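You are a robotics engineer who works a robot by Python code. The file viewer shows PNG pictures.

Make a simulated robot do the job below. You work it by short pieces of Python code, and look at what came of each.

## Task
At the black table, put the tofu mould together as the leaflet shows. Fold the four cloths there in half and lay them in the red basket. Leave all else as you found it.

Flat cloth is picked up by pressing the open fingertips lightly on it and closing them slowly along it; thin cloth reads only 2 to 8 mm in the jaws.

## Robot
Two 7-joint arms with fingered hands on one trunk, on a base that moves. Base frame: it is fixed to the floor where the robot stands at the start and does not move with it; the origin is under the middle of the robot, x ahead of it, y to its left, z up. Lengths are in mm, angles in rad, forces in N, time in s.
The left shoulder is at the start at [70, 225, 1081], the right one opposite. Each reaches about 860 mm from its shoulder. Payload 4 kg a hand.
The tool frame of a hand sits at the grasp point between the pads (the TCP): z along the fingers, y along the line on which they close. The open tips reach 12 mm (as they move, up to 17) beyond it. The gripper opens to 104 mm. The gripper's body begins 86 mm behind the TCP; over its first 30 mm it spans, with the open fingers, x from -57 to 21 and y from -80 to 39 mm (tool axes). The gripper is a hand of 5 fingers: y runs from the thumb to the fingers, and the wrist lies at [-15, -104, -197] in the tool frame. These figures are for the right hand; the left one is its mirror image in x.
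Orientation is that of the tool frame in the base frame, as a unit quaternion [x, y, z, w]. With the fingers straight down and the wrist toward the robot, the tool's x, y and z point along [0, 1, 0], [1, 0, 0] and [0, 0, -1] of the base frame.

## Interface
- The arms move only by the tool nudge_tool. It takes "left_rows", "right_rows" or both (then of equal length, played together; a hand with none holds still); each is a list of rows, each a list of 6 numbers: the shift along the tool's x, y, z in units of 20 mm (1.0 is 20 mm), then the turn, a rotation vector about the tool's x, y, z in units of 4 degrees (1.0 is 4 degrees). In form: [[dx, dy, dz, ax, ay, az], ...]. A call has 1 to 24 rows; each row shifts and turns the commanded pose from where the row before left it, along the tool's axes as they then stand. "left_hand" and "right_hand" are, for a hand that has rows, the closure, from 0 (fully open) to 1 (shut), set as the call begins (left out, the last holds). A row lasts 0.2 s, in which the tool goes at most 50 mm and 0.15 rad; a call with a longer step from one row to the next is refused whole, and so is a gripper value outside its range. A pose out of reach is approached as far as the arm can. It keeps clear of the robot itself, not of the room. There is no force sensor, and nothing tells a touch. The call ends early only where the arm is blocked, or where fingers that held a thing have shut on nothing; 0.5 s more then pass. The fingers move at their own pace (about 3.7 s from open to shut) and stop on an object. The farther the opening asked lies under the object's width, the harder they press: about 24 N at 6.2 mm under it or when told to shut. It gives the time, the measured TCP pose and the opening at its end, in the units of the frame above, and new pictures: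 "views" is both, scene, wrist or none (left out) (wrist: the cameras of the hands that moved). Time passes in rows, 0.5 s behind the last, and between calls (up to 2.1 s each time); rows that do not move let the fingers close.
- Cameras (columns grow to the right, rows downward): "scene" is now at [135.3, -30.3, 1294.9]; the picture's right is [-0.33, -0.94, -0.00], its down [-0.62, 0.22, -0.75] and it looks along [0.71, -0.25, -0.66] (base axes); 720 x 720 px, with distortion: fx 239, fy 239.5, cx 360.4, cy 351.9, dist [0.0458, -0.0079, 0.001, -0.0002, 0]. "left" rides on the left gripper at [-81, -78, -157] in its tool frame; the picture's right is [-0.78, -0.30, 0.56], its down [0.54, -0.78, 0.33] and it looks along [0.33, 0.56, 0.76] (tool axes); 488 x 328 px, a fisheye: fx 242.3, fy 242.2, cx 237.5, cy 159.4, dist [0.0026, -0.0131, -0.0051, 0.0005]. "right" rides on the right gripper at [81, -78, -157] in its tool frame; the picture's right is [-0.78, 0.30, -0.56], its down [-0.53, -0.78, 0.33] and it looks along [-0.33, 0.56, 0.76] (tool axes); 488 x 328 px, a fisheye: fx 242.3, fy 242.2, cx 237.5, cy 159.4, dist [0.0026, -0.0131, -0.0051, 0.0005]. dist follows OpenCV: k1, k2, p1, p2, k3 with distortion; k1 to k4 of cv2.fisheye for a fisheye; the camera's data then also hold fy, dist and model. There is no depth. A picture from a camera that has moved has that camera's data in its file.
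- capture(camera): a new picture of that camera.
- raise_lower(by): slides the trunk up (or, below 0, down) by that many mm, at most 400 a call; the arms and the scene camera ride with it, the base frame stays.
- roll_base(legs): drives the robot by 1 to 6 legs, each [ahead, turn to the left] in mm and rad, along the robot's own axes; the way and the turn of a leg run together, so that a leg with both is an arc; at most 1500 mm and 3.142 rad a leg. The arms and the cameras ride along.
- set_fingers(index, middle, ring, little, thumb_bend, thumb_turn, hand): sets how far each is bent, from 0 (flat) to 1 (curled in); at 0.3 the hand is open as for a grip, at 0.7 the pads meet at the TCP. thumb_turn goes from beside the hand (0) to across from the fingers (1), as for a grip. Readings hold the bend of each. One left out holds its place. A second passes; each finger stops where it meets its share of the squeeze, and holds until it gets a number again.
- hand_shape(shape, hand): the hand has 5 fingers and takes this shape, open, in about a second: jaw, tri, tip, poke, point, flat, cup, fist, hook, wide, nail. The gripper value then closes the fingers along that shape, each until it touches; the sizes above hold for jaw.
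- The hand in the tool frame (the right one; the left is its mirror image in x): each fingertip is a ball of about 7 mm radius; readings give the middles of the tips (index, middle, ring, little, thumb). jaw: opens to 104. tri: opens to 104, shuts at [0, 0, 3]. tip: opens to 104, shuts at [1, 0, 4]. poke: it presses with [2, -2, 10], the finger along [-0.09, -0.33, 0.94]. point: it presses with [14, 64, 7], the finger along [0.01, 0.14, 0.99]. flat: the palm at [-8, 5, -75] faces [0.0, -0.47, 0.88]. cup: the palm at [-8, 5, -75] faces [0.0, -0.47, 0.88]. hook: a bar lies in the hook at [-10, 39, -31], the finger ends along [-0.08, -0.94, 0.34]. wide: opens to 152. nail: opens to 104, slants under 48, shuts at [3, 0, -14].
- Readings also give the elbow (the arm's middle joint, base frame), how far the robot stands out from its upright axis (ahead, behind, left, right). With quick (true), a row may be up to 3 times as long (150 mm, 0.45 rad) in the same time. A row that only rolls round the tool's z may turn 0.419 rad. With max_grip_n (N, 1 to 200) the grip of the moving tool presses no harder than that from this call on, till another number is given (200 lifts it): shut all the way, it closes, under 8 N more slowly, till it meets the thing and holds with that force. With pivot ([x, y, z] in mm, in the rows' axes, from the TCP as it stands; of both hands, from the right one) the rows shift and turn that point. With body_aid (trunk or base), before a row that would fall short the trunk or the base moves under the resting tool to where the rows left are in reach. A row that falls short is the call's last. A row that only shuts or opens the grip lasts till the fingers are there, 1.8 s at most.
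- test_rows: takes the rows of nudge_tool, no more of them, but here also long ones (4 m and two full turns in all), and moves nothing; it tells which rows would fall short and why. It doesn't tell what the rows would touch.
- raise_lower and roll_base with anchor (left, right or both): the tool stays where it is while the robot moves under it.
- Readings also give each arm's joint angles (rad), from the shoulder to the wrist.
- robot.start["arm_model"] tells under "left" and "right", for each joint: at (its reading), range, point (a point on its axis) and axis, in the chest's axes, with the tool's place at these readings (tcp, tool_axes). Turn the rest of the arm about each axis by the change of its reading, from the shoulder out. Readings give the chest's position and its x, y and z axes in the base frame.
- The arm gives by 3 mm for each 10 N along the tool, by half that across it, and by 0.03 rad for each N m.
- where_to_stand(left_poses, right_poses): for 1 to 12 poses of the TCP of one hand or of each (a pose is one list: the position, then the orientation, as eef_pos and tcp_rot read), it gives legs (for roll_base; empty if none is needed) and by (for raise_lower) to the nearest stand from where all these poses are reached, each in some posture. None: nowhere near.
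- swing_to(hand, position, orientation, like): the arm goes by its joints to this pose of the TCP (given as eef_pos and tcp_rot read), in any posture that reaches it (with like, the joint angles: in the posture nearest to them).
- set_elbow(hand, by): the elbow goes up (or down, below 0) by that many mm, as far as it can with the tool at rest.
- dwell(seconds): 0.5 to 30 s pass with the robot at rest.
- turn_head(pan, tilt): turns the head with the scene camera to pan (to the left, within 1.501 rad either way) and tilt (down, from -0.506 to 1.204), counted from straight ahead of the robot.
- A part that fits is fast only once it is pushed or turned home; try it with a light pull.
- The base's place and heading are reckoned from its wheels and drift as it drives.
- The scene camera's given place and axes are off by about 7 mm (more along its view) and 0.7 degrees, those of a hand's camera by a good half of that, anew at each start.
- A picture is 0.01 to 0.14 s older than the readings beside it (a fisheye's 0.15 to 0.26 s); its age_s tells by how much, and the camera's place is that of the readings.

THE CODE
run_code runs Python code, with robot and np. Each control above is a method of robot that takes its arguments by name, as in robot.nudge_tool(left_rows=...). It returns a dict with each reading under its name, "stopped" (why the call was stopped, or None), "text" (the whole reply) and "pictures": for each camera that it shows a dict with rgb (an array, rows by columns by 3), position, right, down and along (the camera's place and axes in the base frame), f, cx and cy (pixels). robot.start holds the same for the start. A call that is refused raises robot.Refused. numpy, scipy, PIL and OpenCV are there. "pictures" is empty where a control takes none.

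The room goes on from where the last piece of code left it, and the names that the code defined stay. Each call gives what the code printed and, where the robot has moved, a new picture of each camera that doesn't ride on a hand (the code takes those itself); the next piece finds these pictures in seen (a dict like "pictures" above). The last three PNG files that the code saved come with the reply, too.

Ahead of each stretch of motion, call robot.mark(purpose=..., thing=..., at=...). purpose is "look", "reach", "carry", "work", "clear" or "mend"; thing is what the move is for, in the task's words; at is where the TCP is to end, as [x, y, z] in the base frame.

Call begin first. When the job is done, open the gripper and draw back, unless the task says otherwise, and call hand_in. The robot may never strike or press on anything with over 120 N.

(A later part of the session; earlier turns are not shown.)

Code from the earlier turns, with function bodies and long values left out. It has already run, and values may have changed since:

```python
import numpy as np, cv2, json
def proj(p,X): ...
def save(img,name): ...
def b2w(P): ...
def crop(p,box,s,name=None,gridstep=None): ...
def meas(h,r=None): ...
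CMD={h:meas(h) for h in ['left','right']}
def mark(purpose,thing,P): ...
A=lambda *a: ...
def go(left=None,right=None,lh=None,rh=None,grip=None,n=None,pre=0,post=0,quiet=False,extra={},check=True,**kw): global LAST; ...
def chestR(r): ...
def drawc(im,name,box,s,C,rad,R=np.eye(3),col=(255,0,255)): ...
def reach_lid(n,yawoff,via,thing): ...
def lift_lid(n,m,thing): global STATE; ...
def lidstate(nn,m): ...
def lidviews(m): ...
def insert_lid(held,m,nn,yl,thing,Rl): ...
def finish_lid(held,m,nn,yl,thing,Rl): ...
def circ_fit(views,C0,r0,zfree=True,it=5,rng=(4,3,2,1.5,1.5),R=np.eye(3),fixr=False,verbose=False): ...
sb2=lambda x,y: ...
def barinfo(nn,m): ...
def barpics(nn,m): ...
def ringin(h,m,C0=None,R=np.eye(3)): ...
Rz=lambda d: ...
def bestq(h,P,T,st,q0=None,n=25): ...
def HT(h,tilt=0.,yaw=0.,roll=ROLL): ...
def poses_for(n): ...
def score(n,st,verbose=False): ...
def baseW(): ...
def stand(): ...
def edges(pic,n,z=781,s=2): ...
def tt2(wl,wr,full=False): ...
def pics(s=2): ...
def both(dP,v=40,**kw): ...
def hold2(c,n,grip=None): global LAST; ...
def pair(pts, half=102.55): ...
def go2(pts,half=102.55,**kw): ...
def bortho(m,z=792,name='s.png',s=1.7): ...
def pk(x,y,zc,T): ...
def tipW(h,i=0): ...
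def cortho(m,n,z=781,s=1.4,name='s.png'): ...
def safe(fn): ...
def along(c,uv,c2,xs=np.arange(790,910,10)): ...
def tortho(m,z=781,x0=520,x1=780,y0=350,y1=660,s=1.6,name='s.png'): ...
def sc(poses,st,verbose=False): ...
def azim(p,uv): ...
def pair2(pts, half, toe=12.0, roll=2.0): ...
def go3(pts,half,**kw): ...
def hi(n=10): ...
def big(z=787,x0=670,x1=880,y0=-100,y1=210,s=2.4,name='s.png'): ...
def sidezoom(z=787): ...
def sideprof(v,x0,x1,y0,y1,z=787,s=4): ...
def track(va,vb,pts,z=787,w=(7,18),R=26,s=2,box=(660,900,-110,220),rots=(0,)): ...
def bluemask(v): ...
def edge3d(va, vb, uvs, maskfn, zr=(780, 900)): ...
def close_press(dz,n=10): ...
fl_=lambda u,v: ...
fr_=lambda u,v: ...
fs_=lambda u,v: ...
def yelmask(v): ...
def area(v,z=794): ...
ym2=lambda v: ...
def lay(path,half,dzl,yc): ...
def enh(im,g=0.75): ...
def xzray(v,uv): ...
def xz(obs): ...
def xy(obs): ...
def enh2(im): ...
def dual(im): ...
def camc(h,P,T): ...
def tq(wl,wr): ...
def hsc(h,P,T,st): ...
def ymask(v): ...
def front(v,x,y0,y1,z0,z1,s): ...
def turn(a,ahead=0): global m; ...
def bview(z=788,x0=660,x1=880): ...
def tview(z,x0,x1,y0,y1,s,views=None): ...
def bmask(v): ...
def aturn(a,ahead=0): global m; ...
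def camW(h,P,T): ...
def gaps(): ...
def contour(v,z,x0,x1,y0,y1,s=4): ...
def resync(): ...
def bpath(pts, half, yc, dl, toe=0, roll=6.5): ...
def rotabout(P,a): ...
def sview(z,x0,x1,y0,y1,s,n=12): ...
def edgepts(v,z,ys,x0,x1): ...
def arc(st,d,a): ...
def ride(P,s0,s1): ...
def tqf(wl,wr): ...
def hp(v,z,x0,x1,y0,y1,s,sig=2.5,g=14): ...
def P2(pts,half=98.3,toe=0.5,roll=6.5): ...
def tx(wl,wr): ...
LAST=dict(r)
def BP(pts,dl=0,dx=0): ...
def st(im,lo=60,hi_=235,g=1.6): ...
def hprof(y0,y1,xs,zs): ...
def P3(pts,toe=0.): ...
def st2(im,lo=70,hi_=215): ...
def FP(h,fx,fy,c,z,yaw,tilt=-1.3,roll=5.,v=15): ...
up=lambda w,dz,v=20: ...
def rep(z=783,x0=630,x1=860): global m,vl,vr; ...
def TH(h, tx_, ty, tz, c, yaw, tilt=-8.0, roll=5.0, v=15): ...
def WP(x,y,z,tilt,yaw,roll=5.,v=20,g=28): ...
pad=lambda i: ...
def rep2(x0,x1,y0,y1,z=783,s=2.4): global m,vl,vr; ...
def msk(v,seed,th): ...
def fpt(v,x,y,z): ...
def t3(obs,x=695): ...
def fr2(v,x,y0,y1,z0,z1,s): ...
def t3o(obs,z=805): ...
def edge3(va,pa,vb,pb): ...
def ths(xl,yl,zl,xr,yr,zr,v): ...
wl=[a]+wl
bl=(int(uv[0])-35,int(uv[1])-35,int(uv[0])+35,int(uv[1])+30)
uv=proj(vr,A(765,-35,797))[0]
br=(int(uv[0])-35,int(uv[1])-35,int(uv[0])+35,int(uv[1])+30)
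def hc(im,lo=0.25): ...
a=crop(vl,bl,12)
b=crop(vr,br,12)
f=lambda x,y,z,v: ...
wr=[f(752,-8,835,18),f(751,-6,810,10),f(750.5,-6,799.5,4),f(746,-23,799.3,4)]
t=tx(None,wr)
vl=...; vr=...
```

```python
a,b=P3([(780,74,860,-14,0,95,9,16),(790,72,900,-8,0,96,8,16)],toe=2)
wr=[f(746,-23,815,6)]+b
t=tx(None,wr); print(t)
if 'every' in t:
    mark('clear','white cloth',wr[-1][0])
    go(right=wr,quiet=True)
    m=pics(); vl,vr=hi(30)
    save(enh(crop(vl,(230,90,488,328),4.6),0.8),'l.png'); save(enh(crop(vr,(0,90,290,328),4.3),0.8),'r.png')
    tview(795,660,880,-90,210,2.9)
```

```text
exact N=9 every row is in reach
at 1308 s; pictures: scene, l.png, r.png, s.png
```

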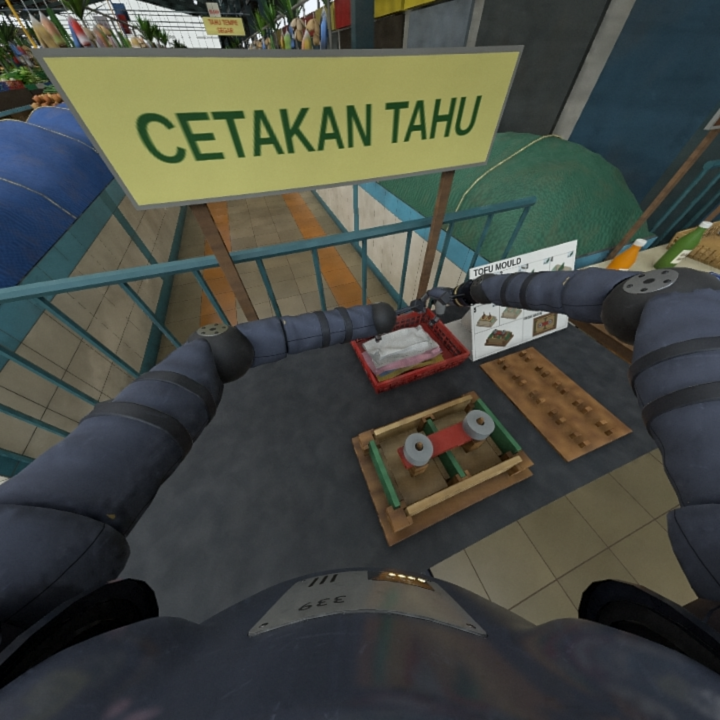

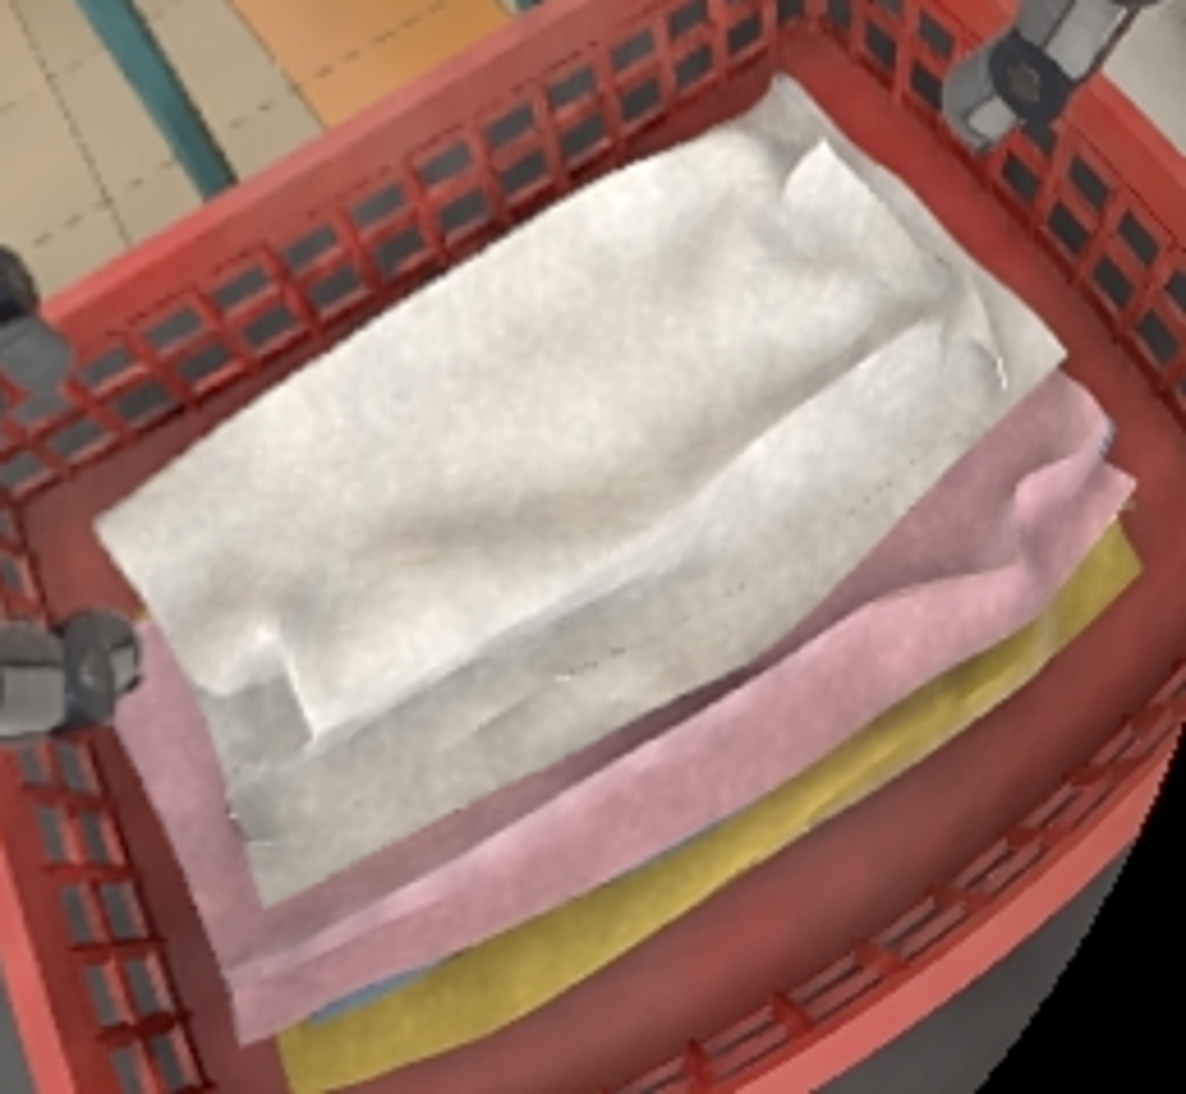

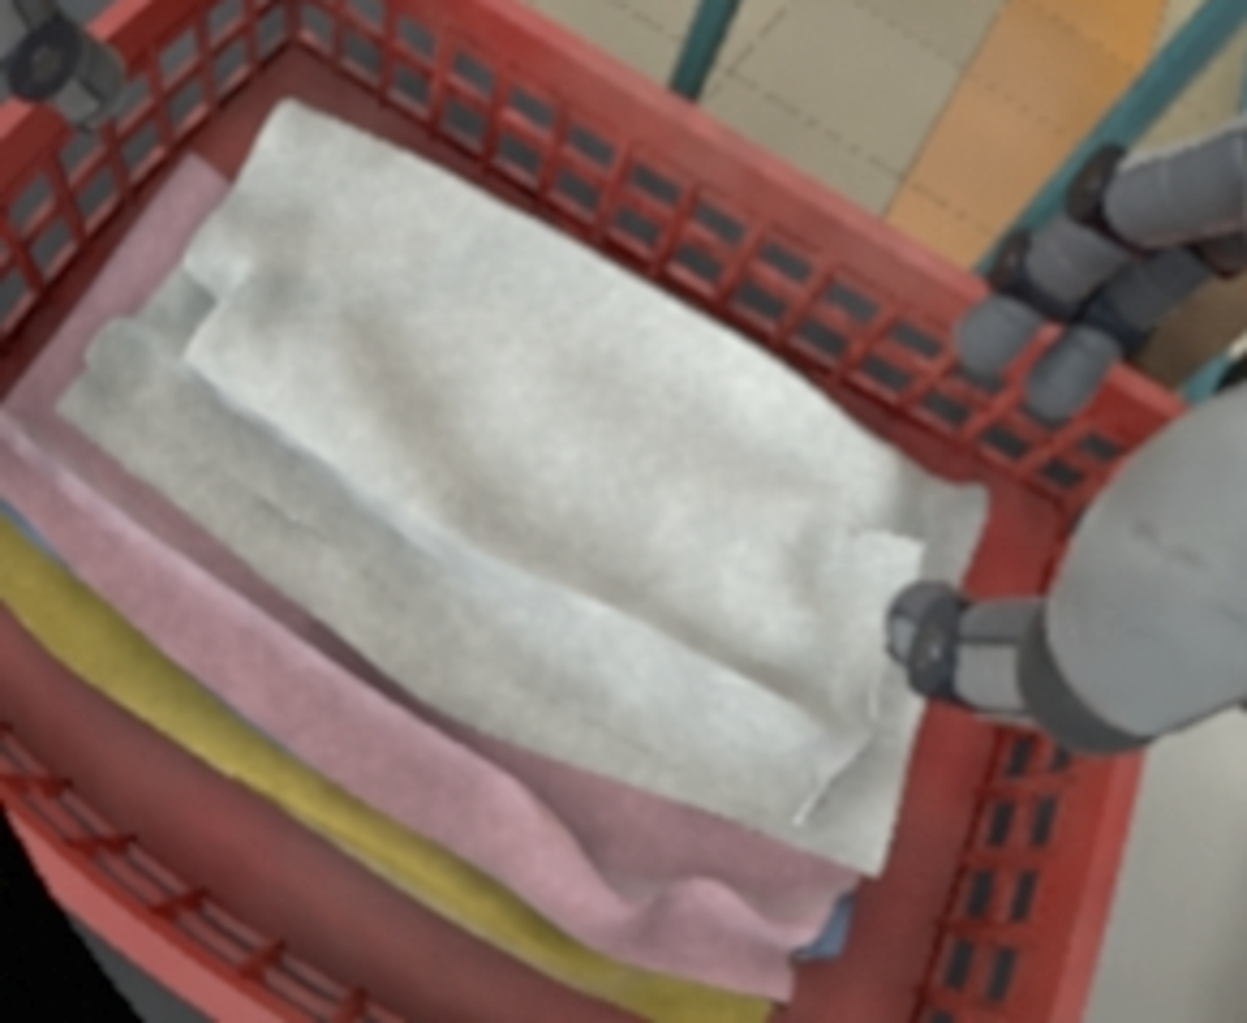

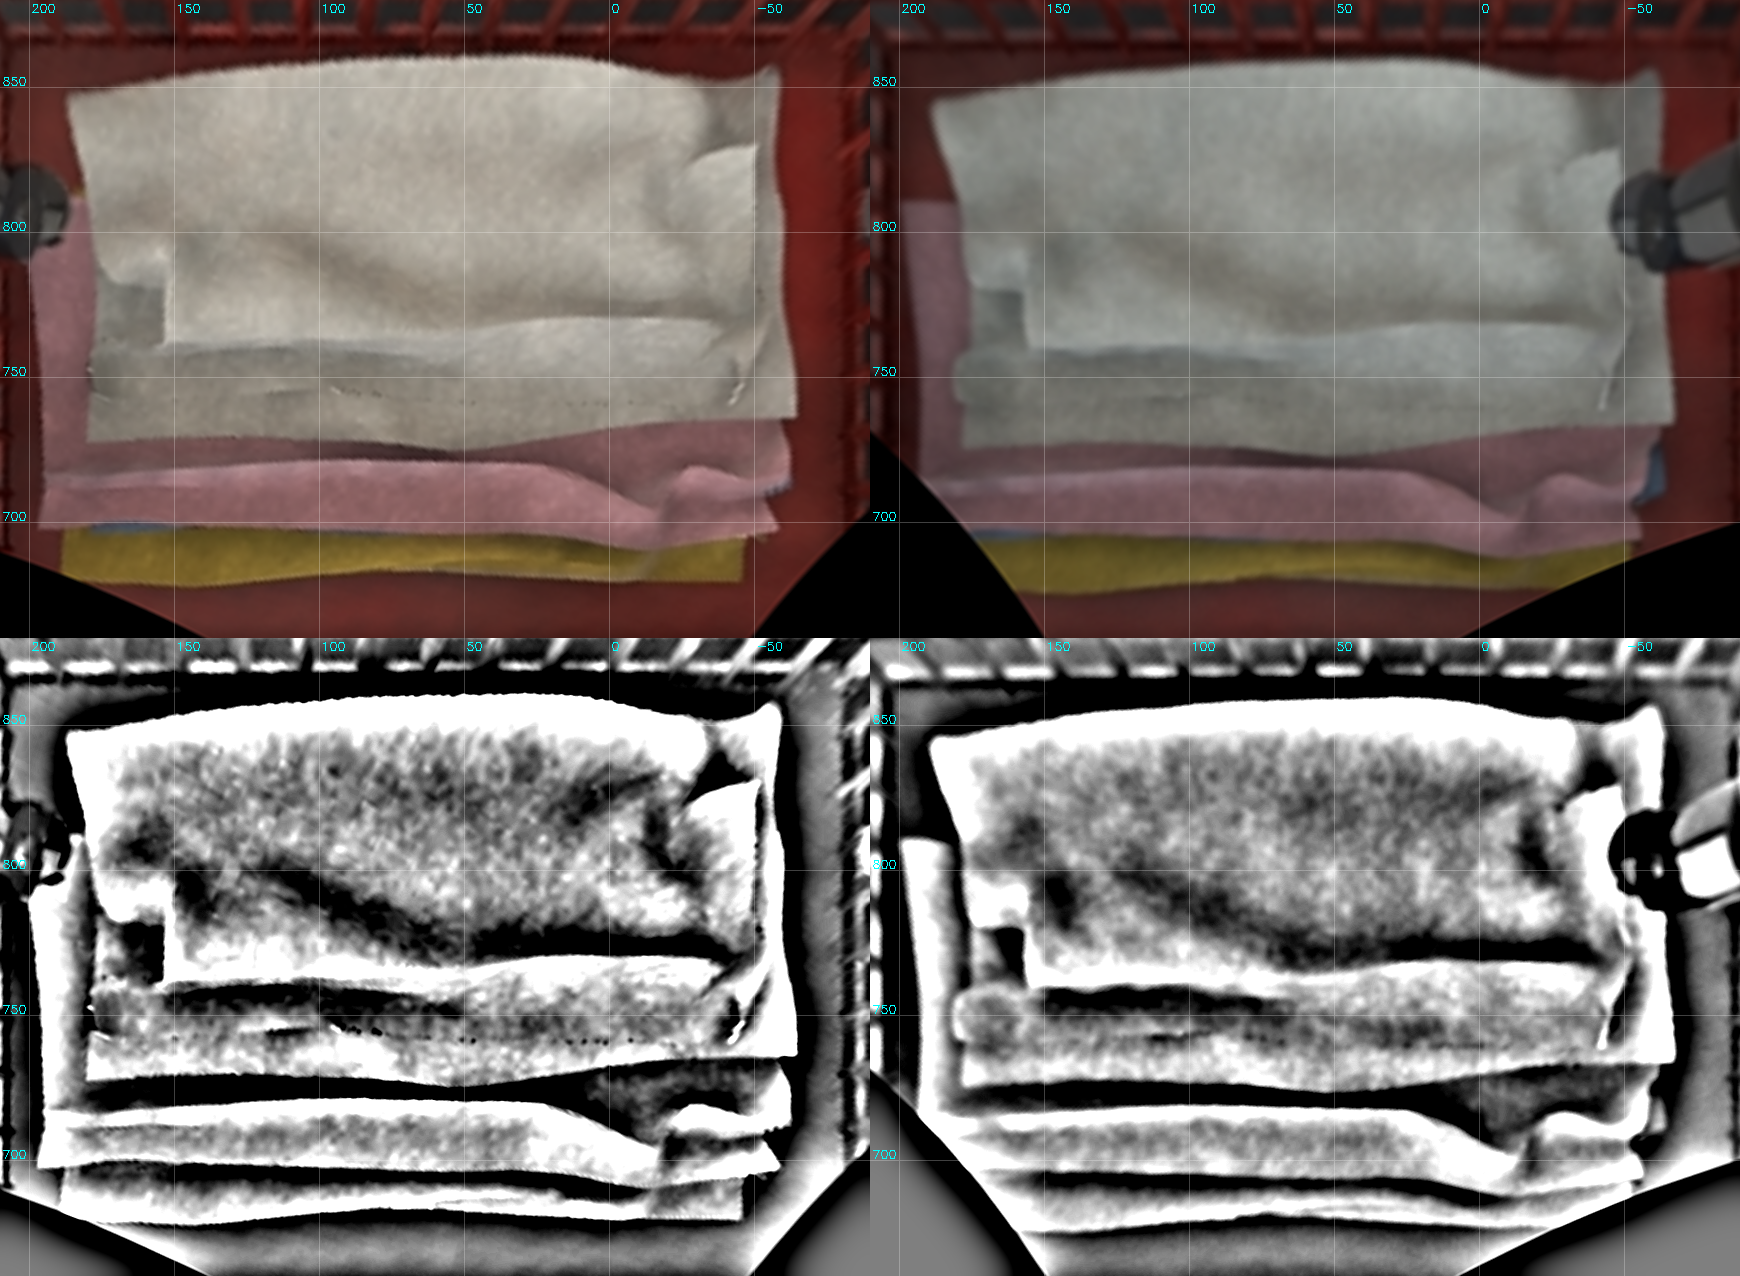

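```python
wl=[(A(765,200,965),HT('left',-18,-5,8),26),(A(700,330,1040),HT('left',-32,-14,8),32),(A(650,520,1070),HT('left',-38,-20,8),32)]
wr=[(A(770,-26,965),HT('right',-18,-2,8),20),(A(715,-40,1045),HT('right',-32,-10,8),20),(A(670,-60,1110),HT('right',-40,-18,8),16)]
t=tx(wl,wr); print(t)
if 'every' in t:
    mark('clear','red basket with the folded cloths',wr[-1][0])
    go(left=wl,right=wr,lh=0.0,rh=0.0,post=1,quiet=True)
    for h in ('left','right'): print(h,meas(h)[0].round(1),LAST[h+'_opening'],b2w(LAST[h+'_elbow']).round())
    m=pics(); vs,img=sview(805,260,940,-520,420,1.2,n=24)
    save(enh(crop(vs,(330,230,650,560),3.6),0.9),'s.png')
```

```text
exact N=16 left hand would fall short: row 12, 13, 14, 15, 16 (row 12: joint 4 at its end (1 is at the shoulder); short by 13.0 mm and 0.017 rad; the last pose is in reach with the trunk moved by 150.0 mm; with body_aid the robot looks for a place from which the rows are in reach)
at 1308 s; pictures: scene
```

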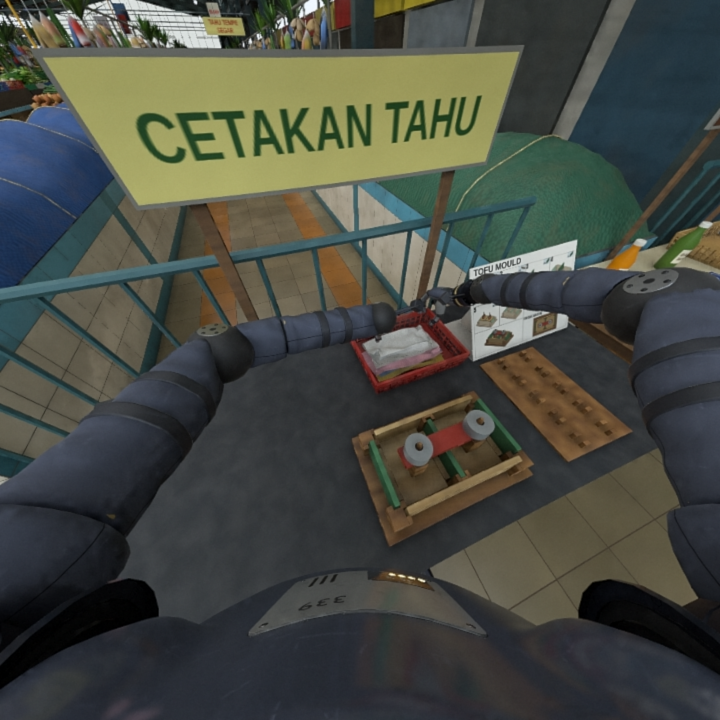

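```python
wl=[(A(770,200,965),HT('left',-18,-5,8),26),(A(735,310,1040),HT('left',-30,-14,8),32),(A(730,440,1070),HT('left',-34,-20,8),30)]
wr=[(A(770,-26,965),HT('right',-18,-2,8),20),(A(715,-40,1045),HT('right',-32,-10,8),22),(A(670,-60,1110),HT('right',-40,-18,8),18)]
t=tx(wl,wr); print(t)
if 'every' in t:
    mark('clear','red basket with the folded cloths',wr[-1][0])
    go(left=wl,right=wr,lh=0.0,rh=0.0,post=1,quiet=True)
    for h in ('left','right'): print(h,meas(h)[0].round(1),LAST[h+'_opening'],b2w(LAST[h+'_elbow']).round())
    m=pics(); vs,img=sview(805,260,940,-520,420,1.2,n=24)
    save(enh(crop(vs,(330,230,650,560),3.6),0.9),'s.png')
```

```text
exact N=14 every row is in reach
left [ 731.8  438.  1068.8] 102.9 [ 571.  851. 1224.]
right [ 668.4  -61.  1110.3] 97.1 [ 171. -116. 1274.]
at 1317 s; pictures: scene, l.png, r.png, s.png
```

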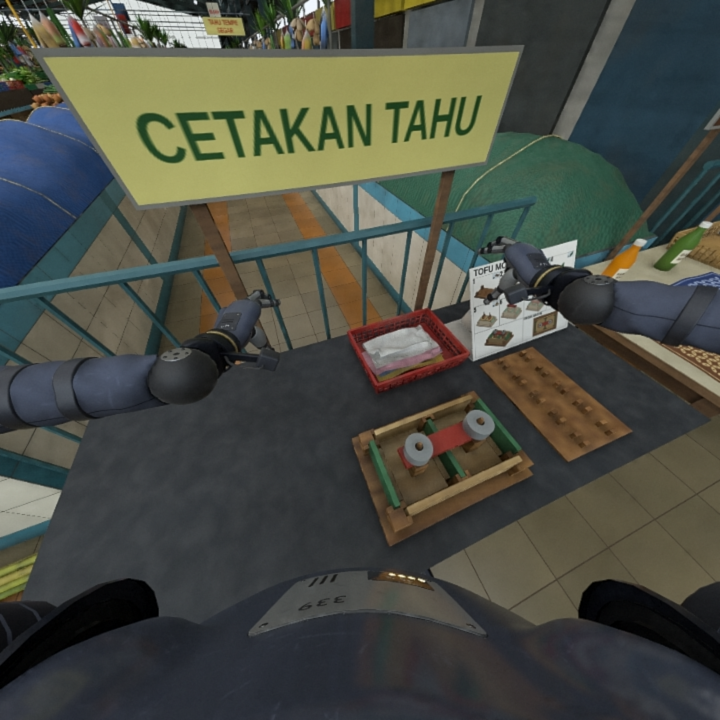

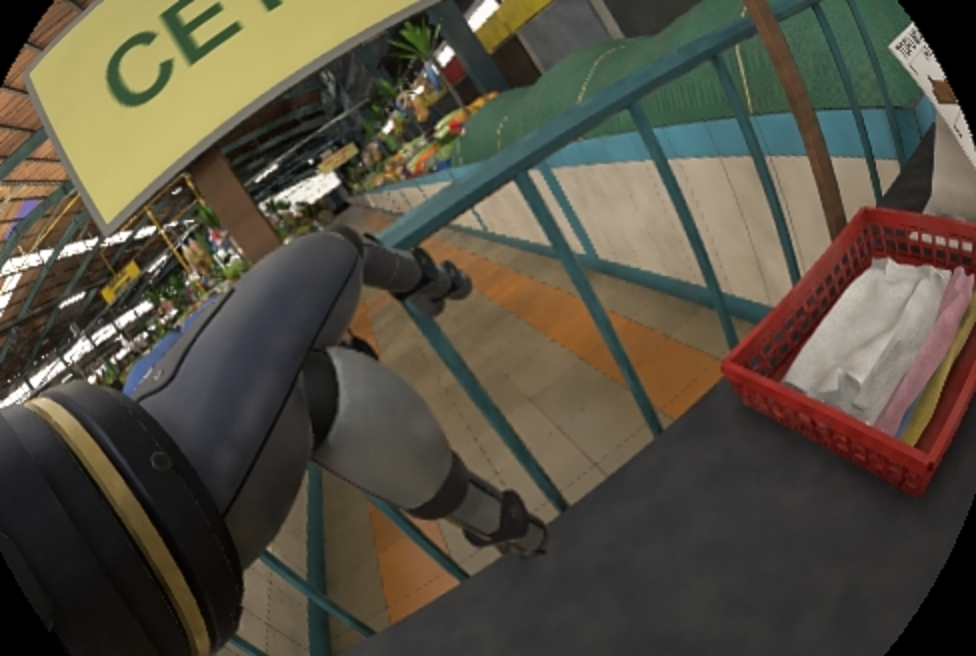

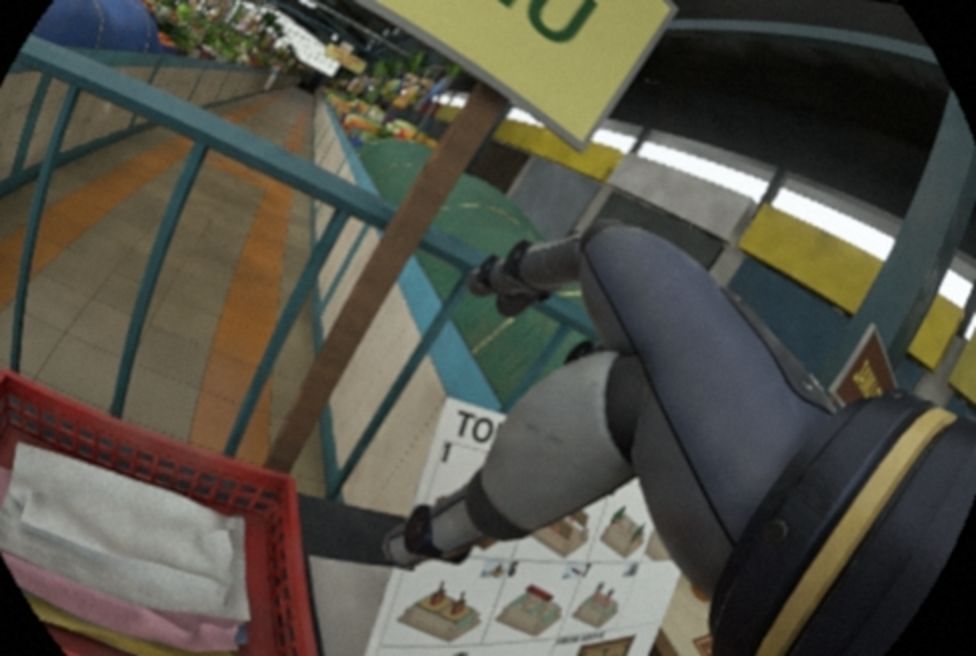

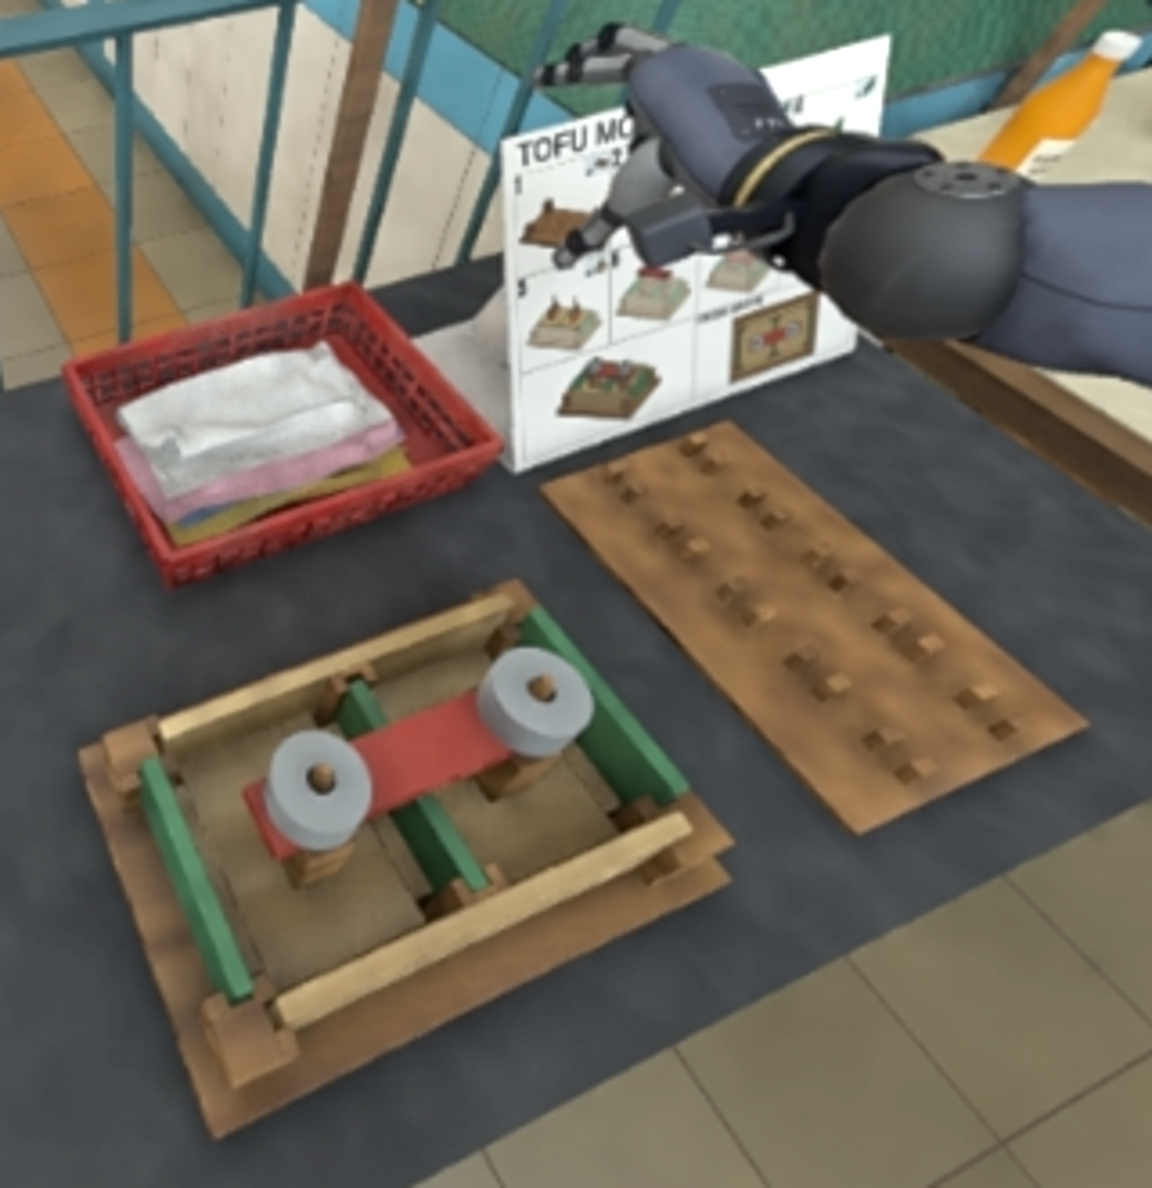

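Request:
hand_in()

```text
Handed in.
```

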